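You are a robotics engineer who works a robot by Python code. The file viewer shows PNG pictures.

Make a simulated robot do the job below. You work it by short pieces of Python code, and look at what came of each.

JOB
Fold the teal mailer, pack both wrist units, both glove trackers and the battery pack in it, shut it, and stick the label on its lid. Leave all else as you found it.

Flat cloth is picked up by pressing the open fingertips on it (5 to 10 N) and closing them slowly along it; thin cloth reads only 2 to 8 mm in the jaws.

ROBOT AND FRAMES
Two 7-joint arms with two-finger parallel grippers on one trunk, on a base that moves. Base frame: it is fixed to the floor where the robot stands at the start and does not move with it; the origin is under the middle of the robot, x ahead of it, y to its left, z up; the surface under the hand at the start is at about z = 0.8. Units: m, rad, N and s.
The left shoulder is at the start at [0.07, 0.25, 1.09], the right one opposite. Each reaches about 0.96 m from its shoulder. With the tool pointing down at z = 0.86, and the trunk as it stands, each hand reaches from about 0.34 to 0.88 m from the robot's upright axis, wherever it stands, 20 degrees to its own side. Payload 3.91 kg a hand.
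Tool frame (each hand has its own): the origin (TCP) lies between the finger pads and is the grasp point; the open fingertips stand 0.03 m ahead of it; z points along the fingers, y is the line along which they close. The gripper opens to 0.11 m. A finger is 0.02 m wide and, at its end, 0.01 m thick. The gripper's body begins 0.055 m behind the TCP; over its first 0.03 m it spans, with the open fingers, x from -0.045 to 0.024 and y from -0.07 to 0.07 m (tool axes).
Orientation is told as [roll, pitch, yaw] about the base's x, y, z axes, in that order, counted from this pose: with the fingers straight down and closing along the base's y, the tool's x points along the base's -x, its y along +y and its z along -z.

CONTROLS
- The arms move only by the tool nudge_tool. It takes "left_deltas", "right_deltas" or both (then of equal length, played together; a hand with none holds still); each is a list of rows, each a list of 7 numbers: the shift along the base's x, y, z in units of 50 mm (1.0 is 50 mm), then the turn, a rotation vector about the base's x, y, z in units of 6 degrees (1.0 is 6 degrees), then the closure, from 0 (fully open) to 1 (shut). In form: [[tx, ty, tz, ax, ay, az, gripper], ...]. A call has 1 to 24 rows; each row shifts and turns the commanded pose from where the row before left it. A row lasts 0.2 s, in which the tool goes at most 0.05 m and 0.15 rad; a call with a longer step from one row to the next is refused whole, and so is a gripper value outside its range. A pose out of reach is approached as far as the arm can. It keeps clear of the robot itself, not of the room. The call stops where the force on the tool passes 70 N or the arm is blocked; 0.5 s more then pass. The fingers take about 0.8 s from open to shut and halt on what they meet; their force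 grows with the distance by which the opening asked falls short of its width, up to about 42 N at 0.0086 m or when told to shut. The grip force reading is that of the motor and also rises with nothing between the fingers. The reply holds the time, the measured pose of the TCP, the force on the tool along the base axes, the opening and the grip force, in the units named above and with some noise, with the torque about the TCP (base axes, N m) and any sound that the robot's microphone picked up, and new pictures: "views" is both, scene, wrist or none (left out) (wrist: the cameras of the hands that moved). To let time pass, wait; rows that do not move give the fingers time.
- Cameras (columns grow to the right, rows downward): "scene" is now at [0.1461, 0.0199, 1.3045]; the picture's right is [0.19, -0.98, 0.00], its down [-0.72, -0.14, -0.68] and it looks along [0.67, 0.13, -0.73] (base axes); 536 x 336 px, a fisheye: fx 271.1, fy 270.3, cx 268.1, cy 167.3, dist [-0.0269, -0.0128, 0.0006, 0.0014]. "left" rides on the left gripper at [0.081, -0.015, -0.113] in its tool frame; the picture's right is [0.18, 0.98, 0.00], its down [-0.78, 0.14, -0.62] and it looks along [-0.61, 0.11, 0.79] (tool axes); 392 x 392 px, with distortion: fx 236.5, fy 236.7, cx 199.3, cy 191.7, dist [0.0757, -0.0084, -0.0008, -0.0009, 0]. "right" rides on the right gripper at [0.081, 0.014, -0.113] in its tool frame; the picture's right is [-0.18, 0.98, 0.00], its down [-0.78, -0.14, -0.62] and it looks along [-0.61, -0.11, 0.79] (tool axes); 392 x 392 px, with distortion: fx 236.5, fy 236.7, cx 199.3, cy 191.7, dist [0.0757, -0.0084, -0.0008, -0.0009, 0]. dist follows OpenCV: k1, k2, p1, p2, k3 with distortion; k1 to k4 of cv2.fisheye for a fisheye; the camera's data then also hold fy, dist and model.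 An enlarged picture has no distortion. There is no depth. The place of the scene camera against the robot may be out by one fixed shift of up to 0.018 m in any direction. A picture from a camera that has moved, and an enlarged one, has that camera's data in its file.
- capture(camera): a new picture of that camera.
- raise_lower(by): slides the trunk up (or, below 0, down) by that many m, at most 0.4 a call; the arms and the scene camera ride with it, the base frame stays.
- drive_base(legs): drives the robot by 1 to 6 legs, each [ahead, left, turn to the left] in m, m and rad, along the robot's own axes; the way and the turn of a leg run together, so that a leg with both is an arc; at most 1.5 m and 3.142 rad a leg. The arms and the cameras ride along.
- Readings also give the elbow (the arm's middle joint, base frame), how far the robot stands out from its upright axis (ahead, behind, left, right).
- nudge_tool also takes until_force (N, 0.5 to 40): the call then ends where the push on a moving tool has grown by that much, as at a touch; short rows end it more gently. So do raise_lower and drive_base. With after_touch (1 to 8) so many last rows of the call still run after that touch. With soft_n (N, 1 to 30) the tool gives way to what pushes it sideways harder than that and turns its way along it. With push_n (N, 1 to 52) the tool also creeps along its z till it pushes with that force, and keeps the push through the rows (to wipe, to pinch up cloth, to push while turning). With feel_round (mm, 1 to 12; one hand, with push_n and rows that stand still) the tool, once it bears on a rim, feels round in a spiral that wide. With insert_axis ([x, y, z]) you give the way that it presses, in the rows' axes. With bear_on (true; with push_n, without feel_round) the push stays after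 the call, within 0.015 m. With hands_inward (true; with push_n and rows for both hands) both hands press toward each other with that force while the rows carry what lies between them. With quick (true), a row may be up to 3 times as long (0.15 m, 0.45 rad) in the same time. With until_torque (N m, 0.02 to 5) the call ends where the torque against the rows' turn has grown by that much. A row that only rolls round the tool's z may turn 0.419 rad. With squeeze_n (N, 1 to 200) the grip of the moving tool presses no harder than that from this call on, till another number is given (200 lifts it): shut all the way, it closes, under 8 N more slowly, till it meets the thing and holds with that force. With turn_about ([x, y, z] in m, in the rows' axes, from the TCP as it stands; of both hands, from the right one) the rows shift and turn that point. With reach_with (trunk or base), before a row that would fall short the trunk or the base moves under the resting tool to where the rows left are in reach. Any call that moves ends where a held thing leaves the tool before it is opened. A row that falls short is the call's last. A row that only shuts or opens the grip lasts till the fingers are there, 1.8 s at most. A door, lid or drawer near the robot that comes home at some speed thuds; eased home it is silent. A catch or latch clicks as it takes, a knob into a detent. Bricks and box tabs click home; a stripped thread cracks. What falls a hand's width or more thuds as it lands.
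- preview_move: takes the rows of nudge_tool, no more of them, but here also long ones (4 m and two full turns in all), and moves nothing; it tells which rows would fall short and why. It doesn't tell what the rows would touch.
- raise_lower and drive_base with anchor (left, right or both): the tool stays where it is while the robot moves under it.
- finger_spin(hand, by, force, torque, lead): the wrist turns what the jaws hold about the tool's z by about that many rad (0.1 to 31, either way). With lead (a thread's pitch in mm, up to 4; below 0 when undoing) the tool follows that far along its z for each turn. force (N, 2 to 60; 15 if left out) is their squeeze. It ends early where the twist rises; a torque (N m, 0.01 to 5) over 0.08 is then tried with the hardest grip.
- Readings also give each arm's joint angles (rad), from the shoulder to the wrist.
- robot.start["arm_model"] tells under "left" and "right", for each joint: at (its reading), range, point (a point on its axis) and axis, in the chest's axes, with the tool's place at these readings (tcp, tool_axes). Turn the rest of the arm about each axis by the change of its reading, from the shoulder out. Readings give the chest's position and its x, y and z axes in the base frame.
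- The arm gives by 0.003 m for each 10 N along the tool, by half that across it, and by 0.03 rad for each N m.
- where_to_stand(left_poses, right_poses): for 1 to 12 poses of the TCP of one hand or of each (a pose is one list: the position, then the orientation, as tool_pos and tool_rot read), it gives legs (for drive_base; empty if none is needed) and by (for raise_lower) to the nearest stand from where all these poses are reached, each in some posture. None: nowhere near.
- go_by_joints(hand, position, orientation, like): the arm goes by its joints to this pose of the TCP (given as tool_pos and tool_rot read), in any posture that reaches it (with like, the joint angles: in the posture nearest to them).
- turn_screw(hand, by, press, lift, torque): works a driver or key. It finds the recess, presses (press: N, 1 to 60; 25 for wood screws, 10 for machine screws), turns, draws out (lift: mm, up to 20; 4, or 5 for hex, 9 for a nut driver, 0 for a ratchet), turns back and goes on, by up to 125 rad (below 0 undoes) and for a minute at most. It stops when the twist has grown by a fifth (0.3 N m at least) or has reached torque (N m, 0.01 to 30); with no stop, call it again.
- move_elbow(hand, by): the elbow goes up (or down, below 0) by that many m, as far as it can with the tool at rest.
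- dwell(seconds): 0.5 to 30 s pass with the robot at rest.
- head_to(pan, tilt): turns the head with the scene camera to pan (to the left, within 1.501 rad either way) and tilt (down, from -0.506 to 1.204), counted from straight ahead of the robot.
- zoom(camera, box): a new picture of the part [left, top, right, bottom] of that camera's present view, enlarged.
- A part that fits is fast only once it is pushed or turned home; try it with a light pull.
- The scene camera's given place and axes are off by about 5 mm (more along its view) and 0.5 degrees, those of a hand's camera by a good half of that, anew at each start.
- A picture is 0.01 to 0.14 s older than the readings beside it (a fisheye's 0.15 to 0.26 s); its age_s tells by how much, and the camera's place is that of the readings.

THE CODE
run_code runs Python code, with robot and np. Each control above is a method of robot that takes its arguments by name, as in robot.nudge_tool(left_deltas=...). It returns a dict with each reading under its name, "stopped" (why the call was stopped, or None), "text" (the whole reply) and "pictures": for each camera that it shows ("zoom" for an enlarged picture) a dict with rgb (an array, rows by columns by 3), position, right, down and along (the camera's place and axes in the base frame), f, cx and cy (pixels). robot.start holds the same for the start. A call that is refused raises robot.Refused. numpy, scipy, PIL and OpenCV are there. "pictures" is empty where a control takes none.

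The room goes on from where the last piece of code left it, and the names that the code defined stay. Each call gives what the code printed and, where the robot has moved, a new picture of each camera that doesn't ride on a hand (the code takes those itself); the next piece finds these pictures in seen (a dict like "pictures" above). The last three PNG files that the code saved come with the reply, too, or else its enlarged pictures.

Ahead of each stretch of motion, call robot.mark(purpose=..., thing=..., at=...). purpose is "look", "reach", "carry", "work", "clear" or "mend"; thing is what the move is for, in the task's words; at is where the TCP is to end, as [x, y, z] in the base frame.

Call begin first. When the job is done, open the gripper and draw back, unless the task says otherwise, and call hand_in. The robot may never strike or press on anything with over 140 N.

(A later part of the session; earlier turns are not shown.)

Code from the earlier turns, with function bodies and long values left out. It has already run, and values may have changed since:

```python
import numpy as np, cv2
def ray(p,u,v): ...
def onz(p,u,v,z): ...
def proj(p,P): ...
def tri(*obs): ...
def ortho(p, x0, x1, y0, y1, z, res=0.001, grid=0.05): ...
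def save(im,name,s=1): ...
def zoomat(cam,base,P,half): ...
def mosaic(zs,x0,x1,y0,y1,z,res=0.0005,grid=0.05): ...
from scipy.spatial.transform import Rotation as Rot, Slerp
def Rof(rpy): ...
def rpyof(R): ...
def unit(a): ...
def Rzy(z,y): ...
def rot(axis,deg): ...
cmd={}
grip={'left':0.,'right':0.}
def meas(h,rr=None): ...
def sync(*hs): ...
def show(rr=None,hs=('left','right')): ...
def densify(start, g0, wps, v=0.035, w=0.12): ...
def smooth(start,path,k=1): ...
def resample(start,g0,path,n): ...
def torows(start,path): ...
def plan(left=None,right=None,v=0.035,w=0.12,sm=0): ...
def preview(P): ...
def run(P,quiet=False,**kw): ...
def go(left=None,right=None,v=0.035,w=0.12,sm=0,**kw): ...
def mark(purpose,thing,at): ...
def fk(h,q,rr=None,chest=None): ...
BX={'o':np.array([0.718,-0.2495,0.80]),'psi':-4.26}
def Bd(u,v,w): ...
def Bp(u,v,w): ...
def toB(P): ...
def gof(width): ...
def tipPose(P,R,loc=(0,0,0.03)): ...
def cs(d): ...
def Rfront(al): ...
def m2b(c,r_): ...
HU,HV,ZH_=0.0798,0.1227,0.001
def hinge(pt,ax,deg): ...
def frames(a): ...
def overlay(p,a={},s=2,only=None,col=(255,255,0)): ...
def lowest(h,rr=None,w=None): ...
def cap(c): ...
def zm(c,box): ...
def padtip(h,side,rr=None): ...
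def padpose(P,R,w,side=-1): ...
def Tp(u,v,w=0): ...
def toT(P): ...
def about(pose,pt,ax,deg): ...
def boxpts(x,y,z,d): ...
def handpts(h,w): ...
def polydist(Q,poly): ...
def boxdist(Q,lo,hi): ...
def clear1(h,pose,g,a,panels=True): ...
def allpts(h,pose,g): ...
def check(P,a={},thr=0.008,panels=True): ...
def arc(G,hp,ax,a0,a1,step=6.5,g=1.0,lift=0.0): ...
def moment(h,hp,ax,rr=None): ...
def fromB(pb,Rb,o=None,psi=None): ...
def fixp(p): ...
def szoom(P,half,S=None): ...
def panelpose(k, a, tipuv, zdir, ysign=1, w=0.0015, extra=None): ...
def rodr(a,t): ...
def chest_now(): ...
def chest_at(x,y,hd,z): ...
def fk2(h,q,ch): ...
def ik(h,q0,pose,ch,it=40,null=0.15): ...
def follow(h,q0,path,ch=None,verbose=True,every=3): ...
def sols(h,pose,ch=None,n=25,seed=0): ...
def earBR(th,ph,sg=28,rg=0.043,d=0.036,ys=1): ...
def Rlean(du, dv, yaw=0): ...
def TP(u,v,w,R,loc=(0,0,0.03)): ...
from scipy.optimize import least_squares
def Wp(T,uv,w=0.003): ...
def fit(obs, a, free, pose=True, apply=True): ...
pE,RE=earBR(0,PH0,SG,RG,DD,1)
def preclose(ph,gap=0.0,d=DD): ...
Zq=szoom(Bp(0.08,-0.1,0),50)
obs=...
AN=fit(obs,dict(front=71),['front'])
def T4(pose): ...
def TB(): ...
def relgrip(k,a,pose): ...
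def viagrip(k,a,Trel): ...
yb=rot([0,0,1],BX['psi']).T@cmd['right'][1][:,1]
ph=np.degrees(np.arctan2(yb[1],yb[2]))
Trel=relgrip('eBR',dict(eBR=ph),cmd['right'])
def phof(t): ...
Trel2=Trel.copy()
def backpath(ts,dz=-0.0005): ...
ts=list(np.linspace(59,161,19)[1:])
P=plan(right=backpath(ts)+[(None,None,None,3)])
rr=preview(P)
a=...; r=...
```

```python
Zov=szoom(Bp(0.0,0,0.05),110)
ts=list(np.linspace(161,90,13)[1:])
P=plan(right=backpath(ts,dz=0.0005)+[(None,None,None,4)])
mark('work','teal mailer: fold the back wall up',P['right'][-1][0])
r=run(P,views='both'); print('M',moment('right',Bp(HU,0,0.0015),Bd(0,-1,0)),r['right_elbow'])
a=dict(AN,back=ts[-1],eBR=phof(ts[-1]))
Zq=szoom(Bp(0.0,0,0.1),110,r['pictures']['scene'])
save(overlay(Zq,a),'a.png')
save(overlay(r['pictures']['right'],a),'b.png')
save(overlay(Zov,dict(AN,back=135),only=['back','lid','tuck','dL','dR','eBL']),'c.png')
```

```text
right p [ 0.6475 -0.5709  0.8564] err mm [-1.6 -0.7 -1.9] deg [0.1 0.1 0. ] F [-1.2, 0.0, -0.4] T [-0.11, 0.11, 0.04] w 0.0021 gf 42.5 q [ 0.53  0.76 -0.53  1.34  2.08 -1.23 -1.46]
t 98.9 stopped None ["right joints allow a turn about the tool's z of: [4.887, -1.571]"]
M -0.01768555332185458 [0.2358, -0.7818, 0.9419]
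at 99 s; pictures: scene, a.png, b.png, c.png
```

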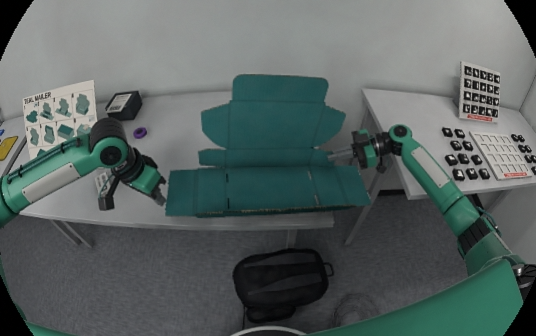

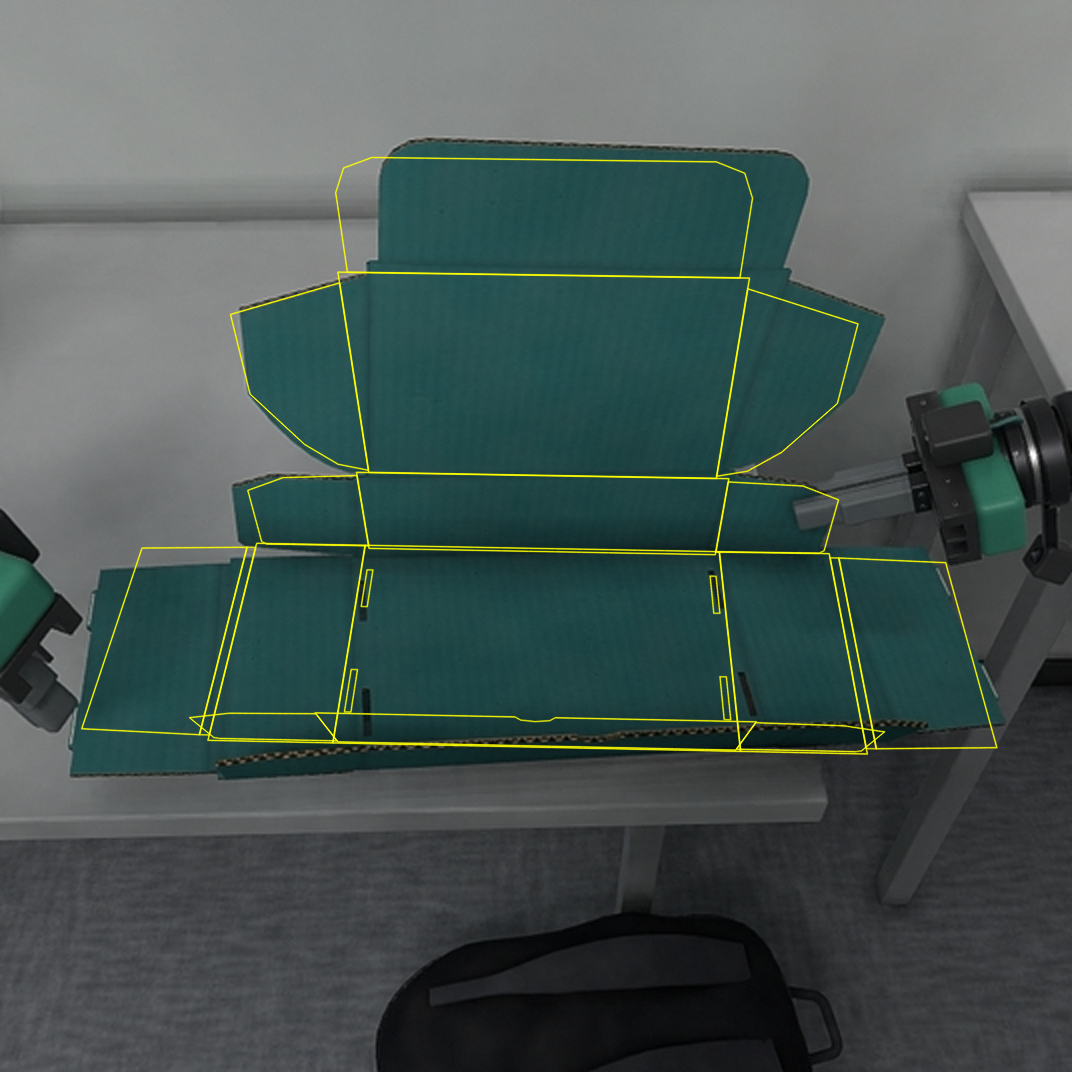

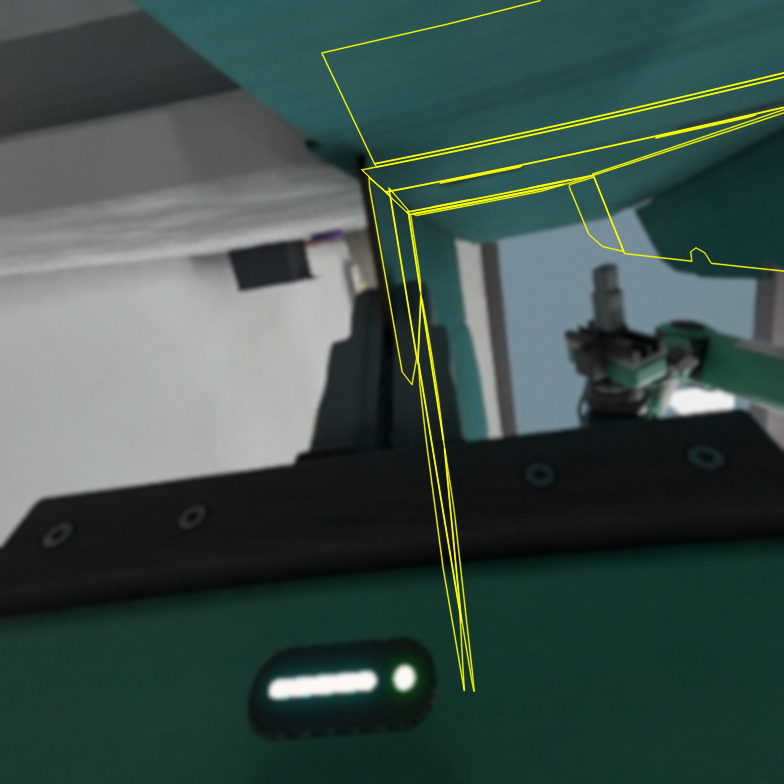

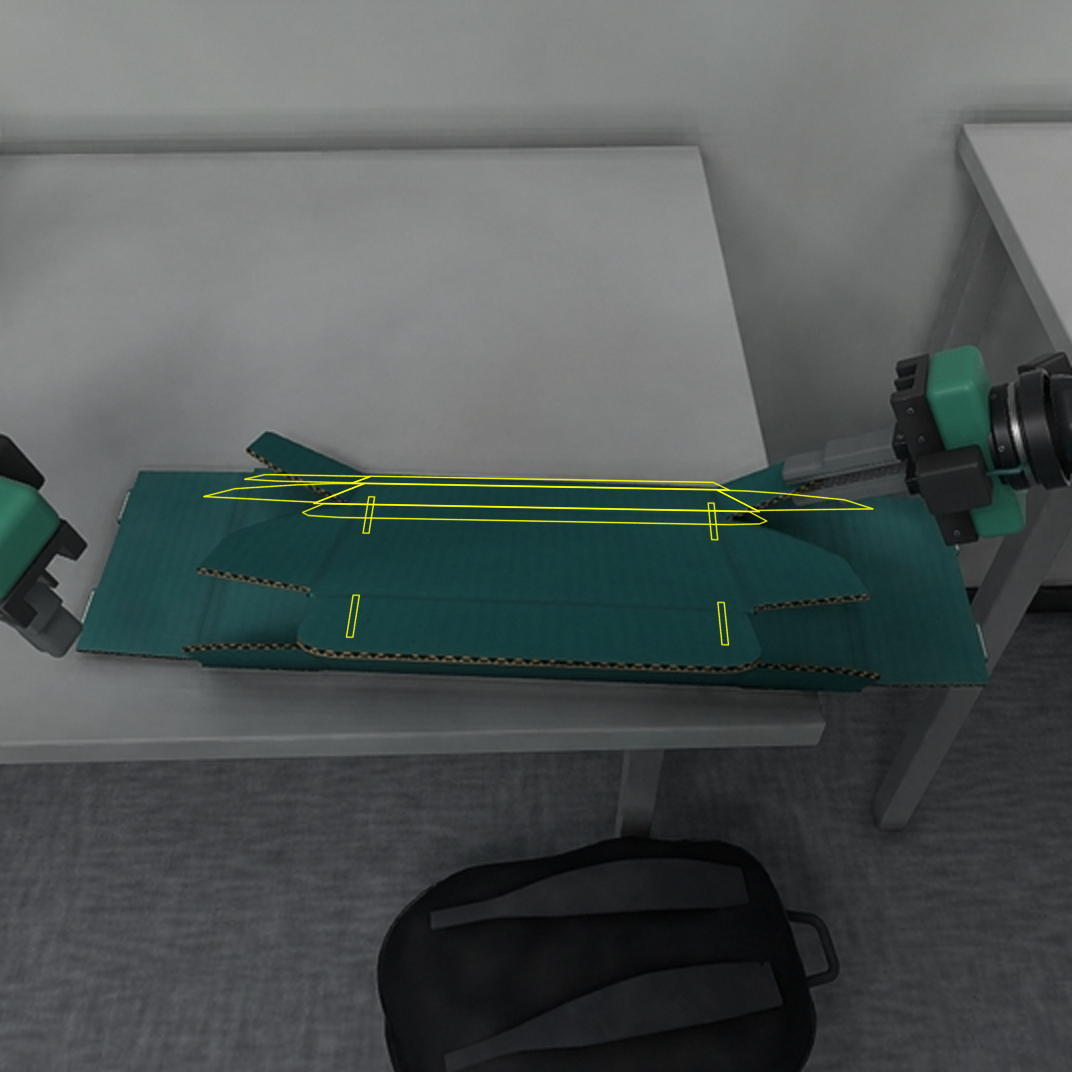

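```python
def fit6(obs,a,free):
    T0=TB()
    def mk(x):
        T=T0.copy(); T[:3,3]+=np.array(x[:3])/1000; T[:3,:3]=T0[:3,:3]@Rot.from_rotvec(np.radians(x[3:6])).as_matrix()
        return T,{**a,**dict(zip(free,x[6:]))}
    def res(x):
        T,b_=mk(x); F=frames(b_); out=[]
        for p,k,uv,px,s in obs:
            P_=(T@F[k]@np.array([uv[0],uv[1],uv[2] if len(uv)>2 else 0.003,1]))[:3]; out+=list(proj(p,P_)[0]-((np.array(px)+0.5)/s-0.5))
        return np.r_[out,0.01*np.array(x[:3])]
    so=least_squares(res,[0]*6+[a.get(k,0) for k in free],jac='3-point'); T,b_=mk(so.x)
    print(np.round(so.x,1),free,'res',np.round(so.fun[:-3],1)); return T,b_
obs=[(Zq,'lid',(.3075,.112),(368,262),2),(Zq,'lid',(.3075,-.112),(790,270),2),(Zq,'base',(-.0255,.1167),(366,690),2),(Zq,'base',(-.0255,-.1167),(742,673),2),(Zq,'base',(.0575,-.1167),(711,571),2),(Zq,'base',(.0255,.1167),(364,618),2),(Zq,'iL',(-.0735,.277),(71,775),2),(Zq,'iL',(.0735,.277),(101,571),2),(Zq,'iR',(-.0735,-.277),(1004,721),2),(Zq,'base',(-.0575,.1167),(368,735),2)]
Tb,a6=fit6(obs,dict(front=71,back=90),['back','sL','sR'])
for uv in [(HU,HV),(HU,-HV),(-HU,HV),(-HU,-HV)]: print(uv,np.round((Tb@np.array([*uv,0,1]))[:3],4))
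```

```text
[-19.3  -4.7  18.    6.6  -0.4   9.   89.8  -0.5   0.7] ['back', 'sL', 'sR'] res [ 0.7  0.1 -0.5  0.  -0.  -0.8 -0.5 -0.7 -0.  -0.2 -0.5  1.1  0.1  0.7
  0.1 -0.7  0.7  0.5 -0.  -0.2]
(0.0798, 0.1227) [ 0.6835 -0.2526  0.8332]
(0.0798, -0.1227) [ 0.6665 -0.4958  0.8054]
(-0.0798, 0.1227) [ 0.5244 -0.2411  0.8306]
(-0.0798, -0.1227) [ 0.5073 -0.4844  0.8028]
at 99 s; pictures: none, as the robot has not moved
```

```python
sync()
Trel_b=np.linalg.inv(Tb)@T4(cmd['right'])
BX['o']=Tp(0.125,0.185); BX['psi']=-8.0
Tn=TB()@Trel_b; goalR=(Tn[:3,3]+[0,0,0.0005],Tn[:3,:3].copy(),1.0)
print(goalR[0]-cmd['right'][0])
AN=dict(front=71,back=90,eBR=9)
RhL=Rlean(-10,24); hL=TP(-0.002,0.06,0.022,RhL)
P=plan(right=[goalR+(8,)]); check(P,AN)
mark('carry','teal mailer: set it down level',goalR[0])
r=run(P)
P=plan(left=[TP(-0.03,0.14,0.105,RhL)+(1.0,),TP(-0.005,0.07,0.06,RhL)+(1.0,),hL+(1.0,)],sm=1); check(P,AN,thr=0.015); preview(P)
Zq=szoom(Bp(0.0,0,0.1),110); save(overlay(Zq,AN),'a.png')
```

```text
[0.01586288 0.02771223 0.00365699]
check 8 rows
   ('right', 'f-', 'eBR') ((0, -1), '..', (0, -1), '..', (7, 0))
   ('right', 'f+', 'eBR') ((1, 7), '..', (7, 1), '..', (7, 1))
right p [ 0.6641 -0.5439  0.8612] err mm [ 0.7 -0.7  1.1] deg [ 0.4 -0.1  0.2] F [0.4, -1.0, -0.1] T [-0.1, 0.08, 0.05] w 0.0021 gf 42.2 q [ 0.59  0.78 -0.62  1.42  1.96 -1.1  -1.3 ]
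t 101.0 stopped None ["right joints allow a turn about the tool's z of: [4.712, -1.745]"]
check 10 rows
   ('left', 'f+', 'base') [(9, 14)]
preview 10 rows: every row is in reach
at 101 s; pictures: scene, a.png
```

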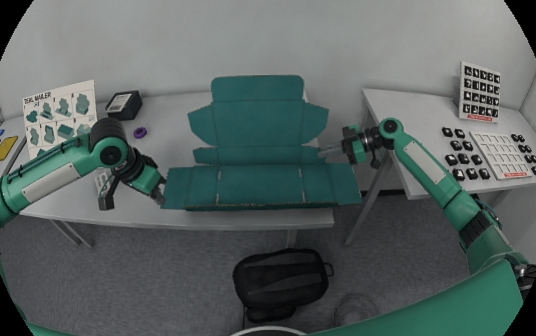

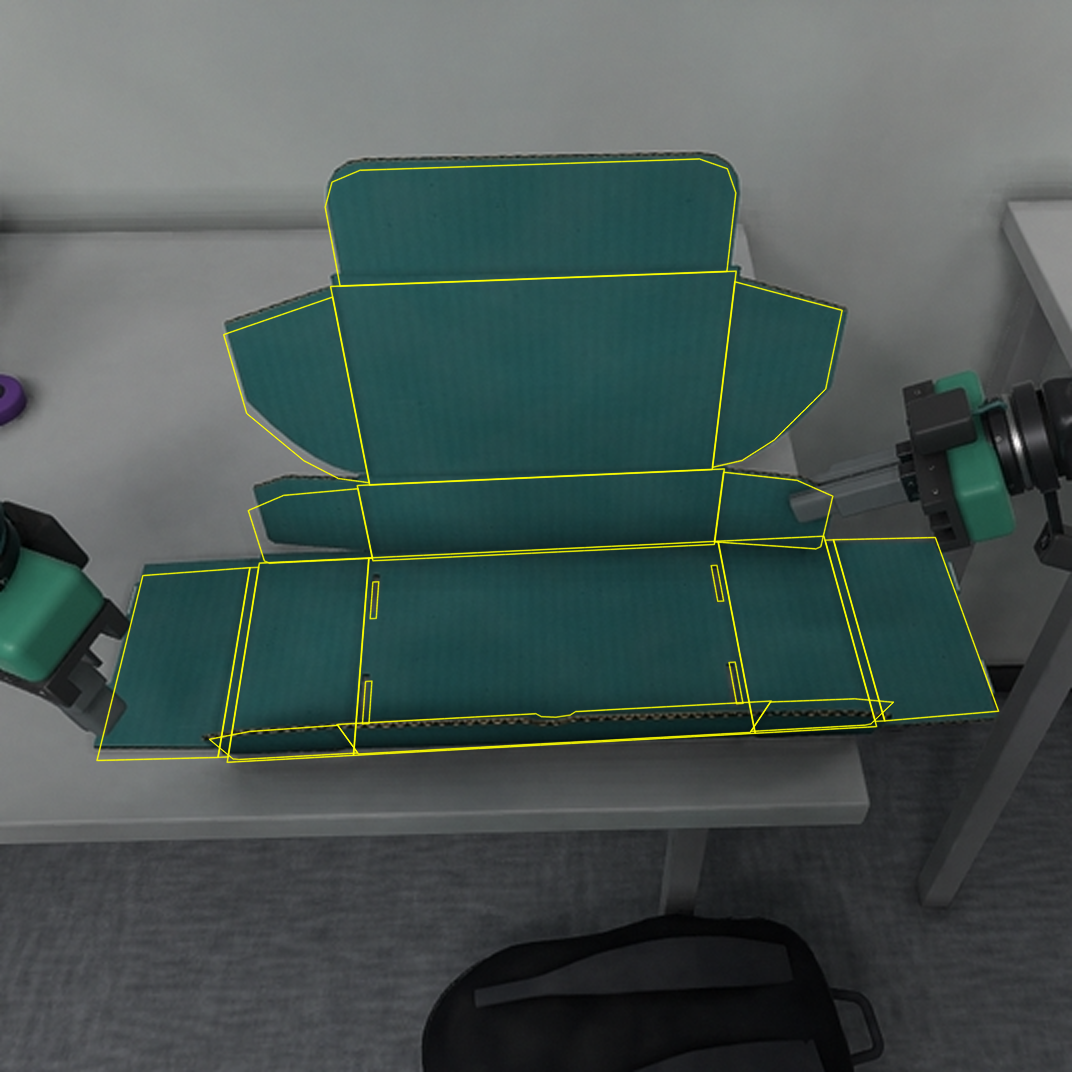

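```python
mark('reach','teal mailer: hold its base down',hL[0]-[0,0,0.014])
P['right']=resample(cmd['right'],grip['right'],densify(cmd['right'],grip['right'],[(None,None,gof(0.05),6),(None,None,None,4)]),len(P['left']))
r=run(P)
r=go(left=[(cmd['left'][0]-[0,0,0.012],None,None,2)],quiet=True)
r=go(left=[(None,None,None,6)],push_n=14,insert_axis=[0,0,-1],bear_on=True)
print(lowest('left'))
Zq=szoom(Bp(0.0,0,0.1),110); save(Zq['rgb'],'a.png',2)
save(overlay(cap('right'),AN),'b.png')
```

```text
left p [ 0.626  -0.2693  0.8509] err mm [-1.1  1.5  1.8] deg [ 0.1  0.  -0. ] F [0.0, 0.5, 0.7] T [0.0, -0.02, 0.03] w 0.0 gf 32.3 q [ 1.16  0.5  -1.45  1.67  1.26 -1.08  1.06]
right p [ 0.6634 -0.5424  0.8617] err mm [0.  0.8 1.6] deg [-0.3  0.3  0.1] F [0.2, -0.5, 0.3] T [0.0, 0.03, -0.02] w 0.05 gf 0.1 q [ 0.59  0.78 -0.62  1.42  1.95 -1.1  -1.28]
t 103.8 stopped None ["left joints allow a turn about the tool's z of: [4.014, -2.618]", "right joints allow a turn about the tool's z of: [4.712, -1.745]"]
left p [ 0.6275 -0.2689  0.8324] err mm [0. 0. 0.] deg [0. 0. 0.] F [-1.6, 0.6, 14.3] T [-0.05, 0.12, 0.02] w 0.0 gf 31.8 q [ 1.13  0.49 -1.45  1.64  1.25 -1.06  1.04]
t 105.9 stopped None ["left joints allow a turn about the tool's z of: [4.014, -2.618]"]
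0.8005584073071729
at 106 s; pictures: scene, a.png, b.png
```

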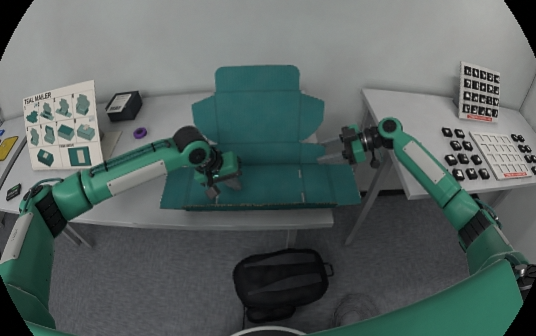

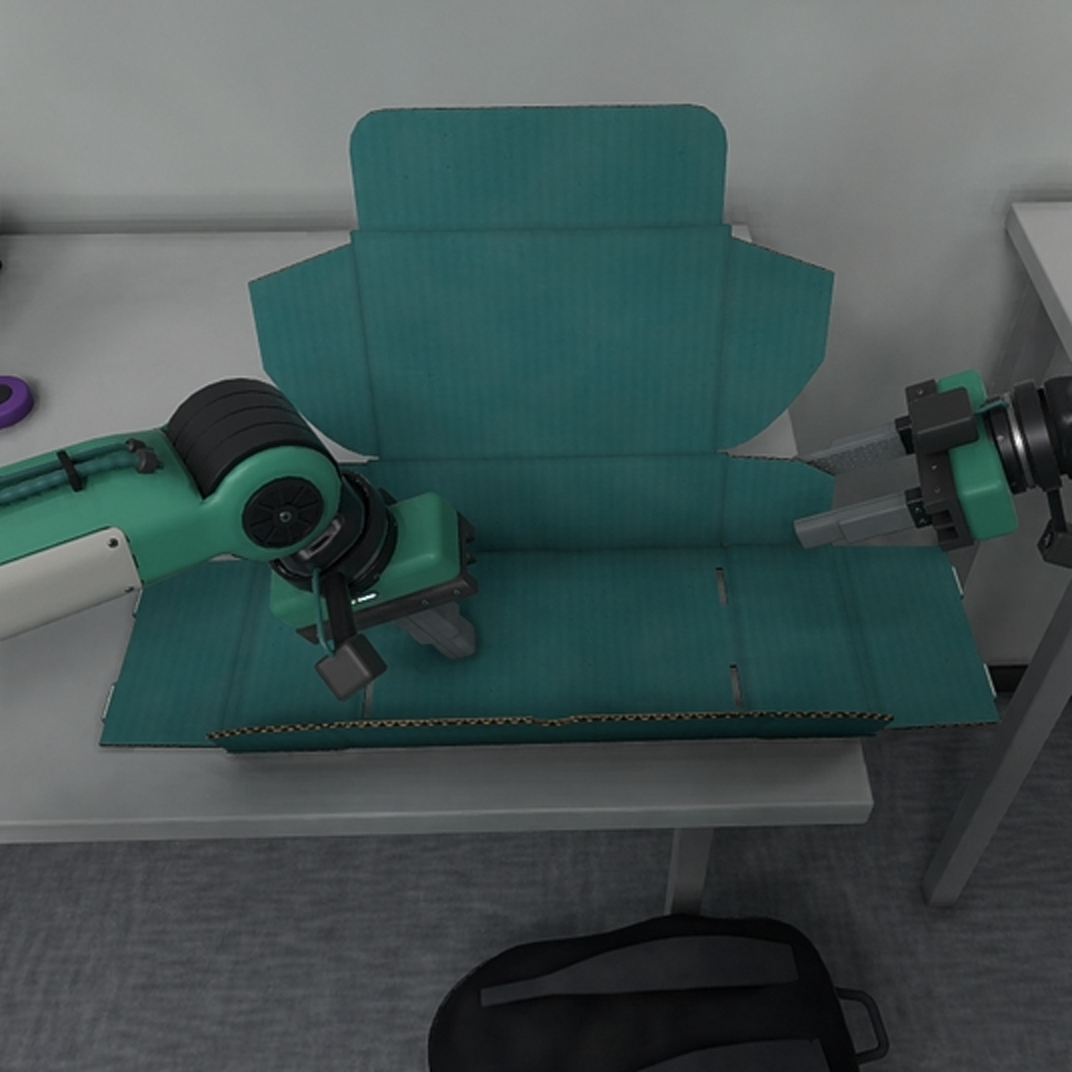

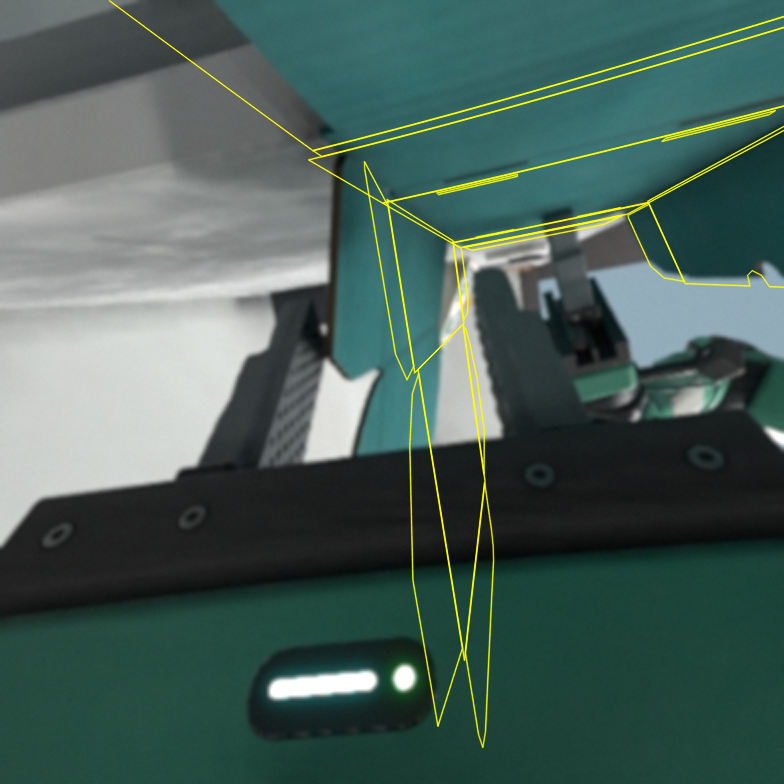

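```python
obs=[(Zq,'lid',(.3075,.112),(351,231),2),(Zq,'lid',(.3075,-.112),(731,225),2),(Zq,'base',(-.0255,-.1167),(733,664),2),(Zq,'base',(.0575,-.1167),(720,568),2),(Zq,'base',(-.0575,-.1167),(739,706),2),(Zq,'iL',(-.0735,.277),(99,743),2),(Zq,'iR',(-.0735,-.277),(1000,720),2),(Zq,'front',(-.153,.011),(532,716),2),(Zq,'front',(-.153,-.011),(573,715),2),(Zq,'back',(.154,.112),(377,459),2),(Zq,'back',(.154,-.112),(718,452),2),(Zq,'eBR',(.1355,-.194),(833,476),2),(Zq,'dL',(.278,.1768),(249,284),2),(Zq,'dR',(.278,-.1768),(835,273),2)]
AN=fit(obs,dict(front=71,back=75),['front','back','lid','eBR','iL','iR','dL','dR'])
save(overlay(Zq,AN),'a.png')
```

```text
o [ 0.6256 -0.3421  0.8   ] psi -9.89 {'front': 68.2, 'back': 74.2, 'lid': 0.7, 'eBR': 1.4, 'iL': 1.9, 'iR': 0.5, 'dL': 3.1, 'dR': 3.5} res [ 0.8  0.7 -1.   0.4  0.2  0.1 -0.2 -0.3  0.1 -0.2  0.7 -0.3 -0.3 -0.1
  0.   0.  -0.6 -0.   1.9  0.6 -1.5  0.5  0.5 -0.2  0.8  0.3 -1.3  0.5]
at 106 s; pictures: a.png
```

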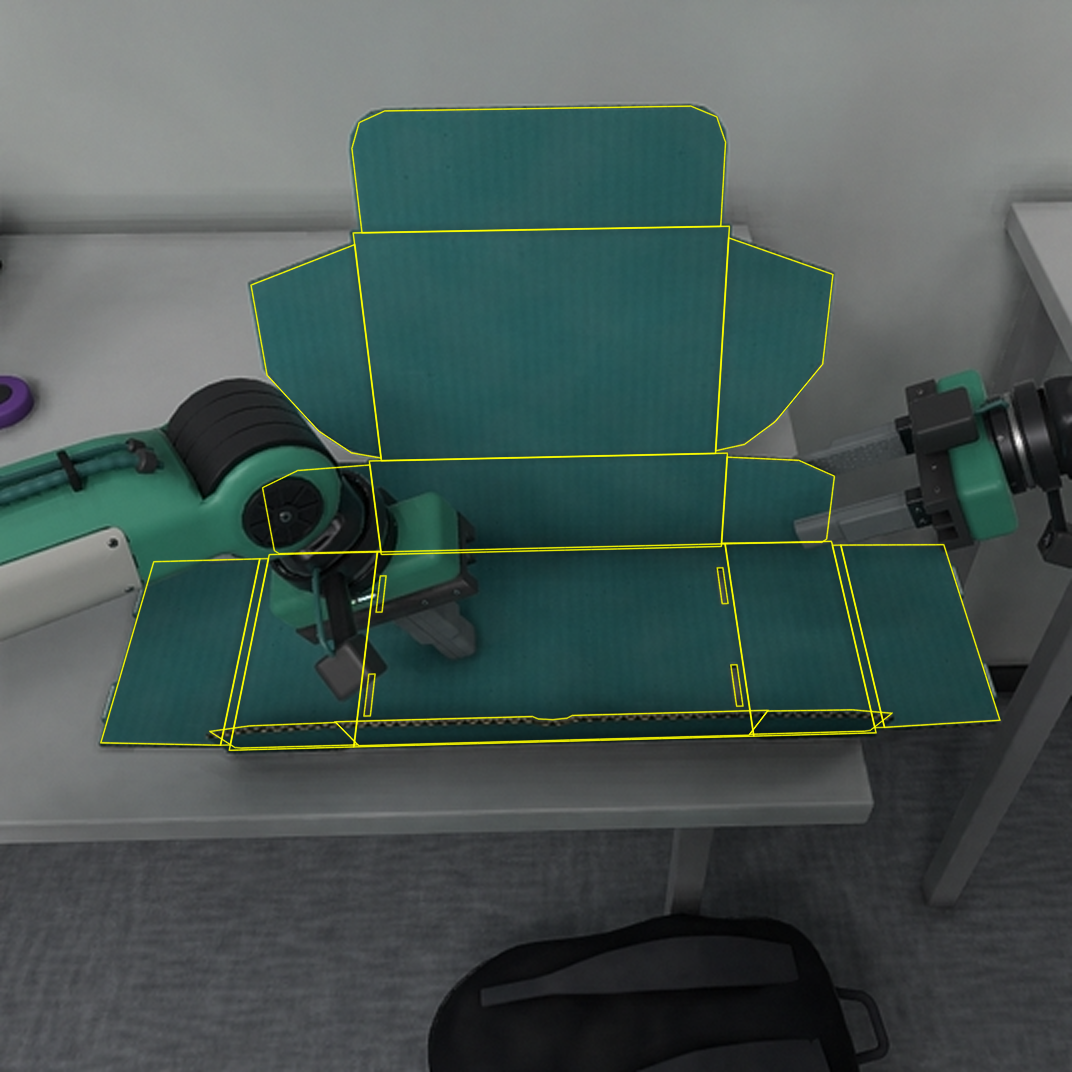

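```python
sync('right')
def earpt(k,wallkey,th,ph,r_,d,off):
    s=1 if k[-1]=='L' else -1; su=1 if k[1]=='B' else -1
    T=frames({wallkey:th,k:ph})[k]
    return (T@np.array([su*(HU+r_),s*(0.12+d),-off,1]))[:3]
def earsweep(k,phs,s):
    back=k[1]=='B'; wk='back' if back else 'front'; out=[]; As=[]
    for ph in phs:
        if back:
            th=np.interp(ph,[-25,0,25,90,145],[AN['back'],AN['back'],84,AN['back'],AN['back']-8])
            R=Rlean(np.interp(ph,[0,45,90,145],[6,-12,-18,-20]),s*np.interp(ph,[0,45,90,145],[42,32,14,5]))
            d=np.interp(ph,[0,60,145],[0.045,0.048,0.055])
        else:
            th=np.interp(ph,[-25,0,25,90,145],[AN['front'],AN['front'],78,AN['front'],AN['front']-8])
            R=Rlean(np.interp(ph,[0,90,145],[-20,-8,-4]),s*np.interp(ph,[0,90,145],[12,12,6])); d=0.055
        pb=earpt(k,wk,th,ph,0.018,d,0.012)
        out.append(TP(*pb,R)+(1.0,)); As.append({wk:th,k:max(ph,0)})
    return out,As
phs=[-20,-8]+list(np.arange(4,146,11.7))
wB,aB=earsweep('eBR',phs,-1)
pr,Rr=cmd['right']
w0=[(pr-0.045*Rr[:,2]+[0,0,0.01],None,gof(0.04)),TP(0.125,-0.235,0.05,wB[0][1])+(1.0,),wB[0]]
P0=plan(right=w0,sm=1); check(P0,AN,thr=0.012)
check({'right':wB},lambda i:{**AN,**aB[i]},thr=0.012)
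wF,aF=earsweep('eFR',phs,-1)
check({'right':wF},lambda i:{**AN,'eBR':72,**aF[i]},thr=0.012)
preview(plan(right=w0+wB[1:]));
for w_ in wB[::3]+wF[::3]: print(np.round(toB(w_[0]+0.03*w_[1][:,2]),3))
```

```text
check 19 rows
   ('right', 'f-', 'eBR') [(0, 0), (18, 11)]
   ('right', 'body', 'dR') [(17, 11), (18, -1)]
   ('right', 'f+', 'eBR') [(18, 8)]
   ('right', 'f+', 'table') [(18, 10)]
   ('right', 'f-', 'table') [(18, 4)]
check 15 rows
   ('right', 'f+', 'eBR') ((0, 7), '..', (1, -1), '..', (14, 1))
   ('right', 'f+', 'table') [(0, 10)]
   ('right', 'f-', 'eBR') ((0, 9), '..', (2, -1), '..', (14, 6))
   ('right', 'f-', 'table') [(0, 4), (1, 6), (2, 9)]
   ('right', 'body', 'dR') ((0, -1), '..', (0, -1), '..', (6, 11))
   ('right', 'f-', 'sR') [(2, 9), (3, 11), (4, 12)]
check 15 rows
   ('right', 'f+', 'table') [(0, 3), (1, 7), (2, 12)]
   ('right', 'f-', 'table') [(0, 1), (1, 5), (2, 10)]
   ('right', 'f+', 'eFR') ((1, 6), '..', (2, -1), '..', (14, -1))
   ('right', 'f-', 'eFR') ((1, 7), '..', (2, 1), '..', (14, 5))
preview 33 rows: every row is in reach
[ 0.112 -0.158  0.011]
[ 0.083 -0.168  0.019]
[ 0.055 -0.161  0.024]
[ 0.037 -0.137  0.032]
[ 0.037 -0.104  0.037]
[-0.116 -0.167  0.007]
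[-0.083 -0.177  0.019]
[-0.052 -0.165  0.028]
[-0.036 -0.137  0.038]
[-0.039 -0.103  0.042]
at 106 s; pictures: scene
```

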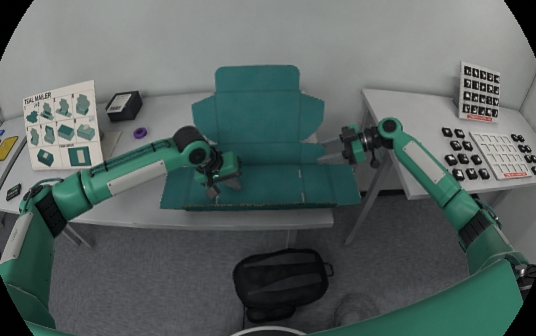

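```python
def earsweep(k,phs,s,th0=None):
    back=k[1]=='B'; wk='back' if back else 'front'; out=[]; As=[]; t0=AN[wk] if th0 is None else th0
    for ph in phs:
        th=np.interp(ph,[-25,0,25,90,145],[t0,t0,min(t0+10,90),t0,t0-8])
        if back:
            R=Rlean(np.interp(ph,[0,45,90,145],[4,-16,-20,-20]),s*np.interp(ph,[0,45,90,145],[52,42,18,5]))
            d=np.interp(ph,[0,60,145],[0.05,0.048,0.055])
        else:
            R=Rlean(np.interp(ph,[0,90,145],[-20,-8,-4]),s*np.interp(ph,[0,90,145],[12,12,6])); d=0.055
        pb=earpt(k,wk,th,ph,np.interp(ph,[-20,45],[0.034,0.02]),d,0.012)
        out.append(TP(*pb,R)+(1.0,)); As.append({wk:th,k:max(ph,0)})
    return out,As
wB,aB=earsweep('eBR',phs,-1)
w0=[(pr-0.045*Rr[:,2]+Bd(0.004,0,0.005),None,gof(0.05)),TP(0.125,-0.225,0.045,wB[0][1])+(1.0,),wB[0]]
P0=plan(right=w0,sm=1); check(P0,AN,thr=0.008)
check({'right':wB},lambda i:{**AN,**aB[i]},thr=0.008)
mark('reach','teal mailer: right back ear',wB[0][0])
r=run(P0)
mark('work','teal mailer: fold the right back ear in',wB[-1][0])
r=go(right=wB[1:]+[(None,None,None,2)],views='both')
Zq=szoom(Bp(0.0,-0.05,0.05),70,r['pictures']['scene']); a={**AN,**aB[-1]}
save(np.hstack([overlay(r['pictures']['right'],a,only=['back','eBR','base']),overlay(Zq,a,s=784/536,only=['back','eBR','base','lid'])]),'a.png')
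```

```text
check 17 rows
   ('right', 'f-', 'eBR') [(0, 4)]
check 15 rows
   ('right', 'f+', 'eBR') ((1, 1), '..', (2, -1), '..', (14, 1))
   ('right', 'f-', 'eBR') ((1, 4), '..', (2, -1), '..', (14, 6))
   ('right', 'body', 'dR') [(4, 6), (5, 6)]
right p [ 0.7128 -0.5448  0.8437] err mm [ 1.9  0.9 -0.9] deg [-0.6 -0.1 -0.1] F [0.3, 0.6, 0.1] T [-0.01, -0.03, -0.01] w 0.0003 gf 32.4 q [ 0.88  0.7  -0.9   1.14  1.91 -1.25  0.23]
t 110.3 stopped None ["right joints allow a turn about the tool's z of: [2.793, -3.142]"]
right p [ 0.649  -0.4322  0.8646] err mm [ 0.4  0.9 -0.6] deg [-0.1  0.1 -0.2] F [-0.5, -0.5, 0.7] T [0.02, -0.01, 0.01] w 0.0003 gf 33.0 q [ 1.03  0.63 -1.24  1.78  0.85 -1.44  1.19]
t 113.6 stopped None ["right joints allow a turn about the tool's z of: [2.793, -4.538]"]
at 114 s; pictures: scene, a.png
```

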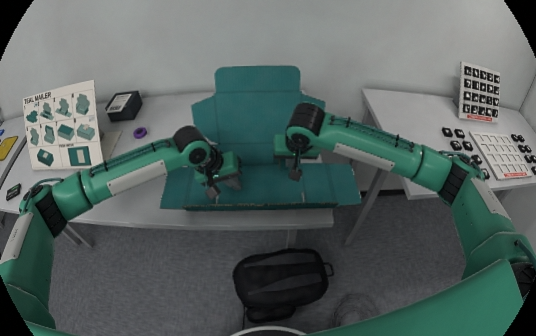

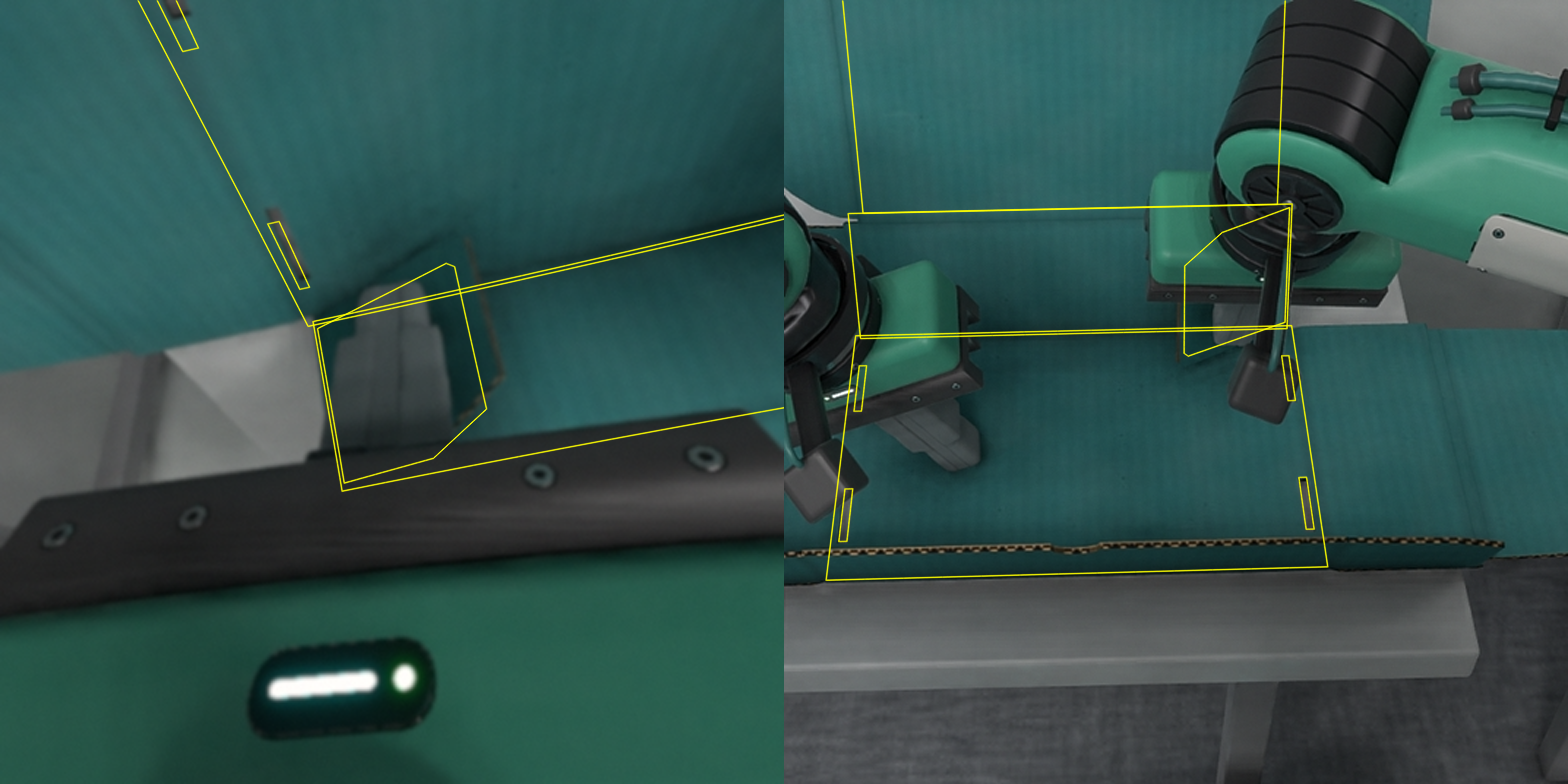

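```python
def raised(w_,dz): return (w_[0]+np.array([0,0,dz]),w_[1],w_[2])
wF,aF=earsweep('eFR',phs,-1)
tr=[raised(wB[-2],0.004),raised(wB[-4],0.015),raised(wB[-6],0.04),TP(-0.03,-0.168,0.088,wF[0][1])+(1.0,),TP(-0.11,-0.17,0.086,wF[0][1])+(1.0,),TP(-0.133,-0.168,0.055,wF[0][1])+(1.0,),wF[0]]
P=plan(right=tr,sm=1); check(P,{**AN,'eBR':75},thr=0.008)
check({'right':wF},lambda i:{**AN,'eBR':72,**aF[i]},thr=0.008)
rr=preview(plan(right=tr+wF[1:]))
if 'every row' in rr['text']:
    mark('reach','teal mailer: right front ear',wF[0][0])
    r=run(P)
    mark('work','teal mailer: fold the right front ear in',wF[-1][0])
    r=go(right=wF[1:]+[(None,None,None,3)],views='both')
    Zq=szoom(Bp(0.0,-0.05,0.05),70,r['pictures']['scene']); a={**AN,**aF[-1],'eBR':75}
    save(np.hstack([overlay(r['pictures']['right'],a,only=['front','eFR','eBR','base']),overlay(Zq,a,s=784/536,only=['back','eBR','eFR','front','base','lid'])]),'a.png')
```

```text
check 13 rows
   ('right', 'f-', 'eBR') [(1, -1), (2, -1)]
   ('right', 'f+', 'eBR') [(2, 0)]
check 15 rows
   ('right', 'f+', 'eFR') ((1, 7), '..', (2, -1), '..', (14, -1))
   ('right', 'f-', 'eFR') ((1, 8), '..', (2, 1), '..', (14, 5))
preview 27 rows: every row is in reach
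right p [ 0.4679 -0.4872  0.8463] err mm [ 1.7  2.6 -2.8] deg [-0.2 -0.2  0.2] F [-0.1, 0.3, 0.5] T [-0.01, 0.01, -0.02] w 0.0003 gf 32.3 q [ 0.76  1.03 -1.22  2.31  0.74 -1.3   1.37]
t 116.7 stopped None ["right joints allow a turn about the tool's z of: [2.967, -5.061]"]
right p [ 0.5563 -0.4179  0.8689] err mm [-0.9 -0.2 -1. ] deg [-0.4 -0.1 -0. ] F [-0.6, -0.9, 1.4] T [0.0, -0.02, 0.02] w 0.0003 gf 32.8 q [ 1.01  0.68 -1.23  1.93  1.12 -1.58  1.27]
t 120.2 stopped None ["right joints allow a turn about the tool's z of: [2.094, -4.363]"]
at 120 s; pictures: scene, a.png
```

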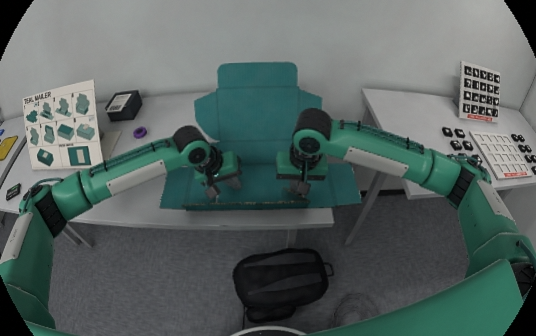

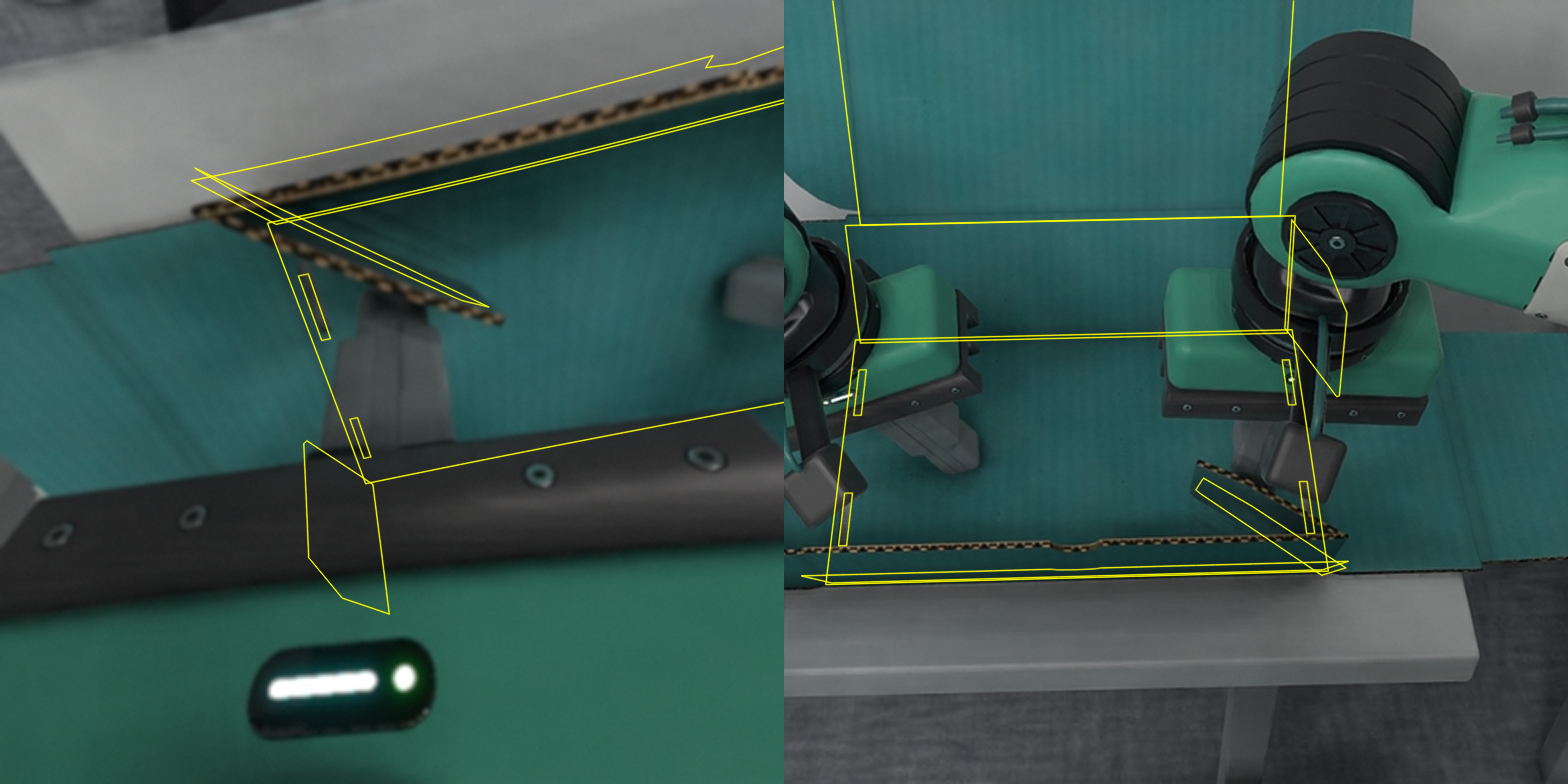

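```python
def Rside(s,lean,du=0):  # top leans outward (to side s) by lean
    return Rlean(du,s*lean) if abs(lean)<80 else None
def sidept(s,ths,beta,d,off=0.0,split=0.5):
    S='L' if s>0 else 'R'
    T=frames({'s'+S:ths,'t'+S:beta*split,'i'+S:beta*(1-split)})['i'+S]
    return (T@np.array([0,s*(0.2044+d),0.0015+off,1]))[:3]
def sideA(s,ths,beta,split=0.5):
    S='L' if s>0 else 'R'; return {'s'+S:ths,'t'+S:beta*split,'i'+S:beta*(1-split)}
Rpi=Rside(-1,63)
W0=0.04
pre=TP(0,-0.240,0.012,Rpi,(0,W0/2,0.03))+(gof(W0),)
out=(pre[0]+Bd(0,-0.05,0),Rpi,gof(W0))
tr=[raised(wF[-2],0.003),raised(wF[-4],0.012),raised(wF[-6],0.03),TP(-0.02,-0.20,0.09,Rside(-1,28))+(1.0,),(out[0]+[0,0,0.05],Rpi,gof(W0)),out,(out[0]+Bd(0,0.01,0),None,None)]
P=plan(right=tr,sm=1); check(P,{**AN,'eBR':75,'eFR':75},thr=0.012); rr=preview(P)
print([round(0.11*(1-x[2]),4) for x in P['right']])
if 'every row' in rr['text']:
    mark('reach','teal mailer: right side panel',pre[0])
    r=run(P,views='both'); print(r['right_elbow'])
    Zq=szoom(Bp(0.0,-0.1,0.03),75,r['pictures']['scene']); a={**AN,'eFR':75,'eBR':75}
    save(Zq['rgb'],'a.png',2); save(overlay(r['pictures']['right'],a),'b.png')
```

```text
check 15 rows
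   ('right', 'f-', 'eFR') [(1, -1), (2, -1)]
   ('right', 'f+', 'eFR') [(2, -1), (3, 8)]
   ('right', 'body', 'table2') [(12, 12), (13, 2), (14, -1)]
   ('right', 'f+', 'iR') [(14, 10)]
preview 15 rows: every row is in reach
[0.0, 0.0, 0.0, 0.0, 0.0, 0.0, 0.0067, 0.0133, 0.02, 0.0267, 0.0333, 0.04, 0.04, 0.04, 0.04]
right p [ 0.5724 -0.6557  0.8145] err mm [ 1.  -2.5  6.7] deg [-4.4  0.7 -0.6] F [1.0, 0.3, 21.6] T [-2.38, 0.96, 0.02] w 0.0401 gf 0.1 q [ 0.53  1.06 -0.8   1.4   2.24 -1.15 -0.06]
t 123.7 stopped None ["right joints allow a turn about the tool's z of: [3.316, -2.967]"]
[0.191, -0.8497, 1.0126]
at 124 s; pictures: scene, a.png, b.png
```

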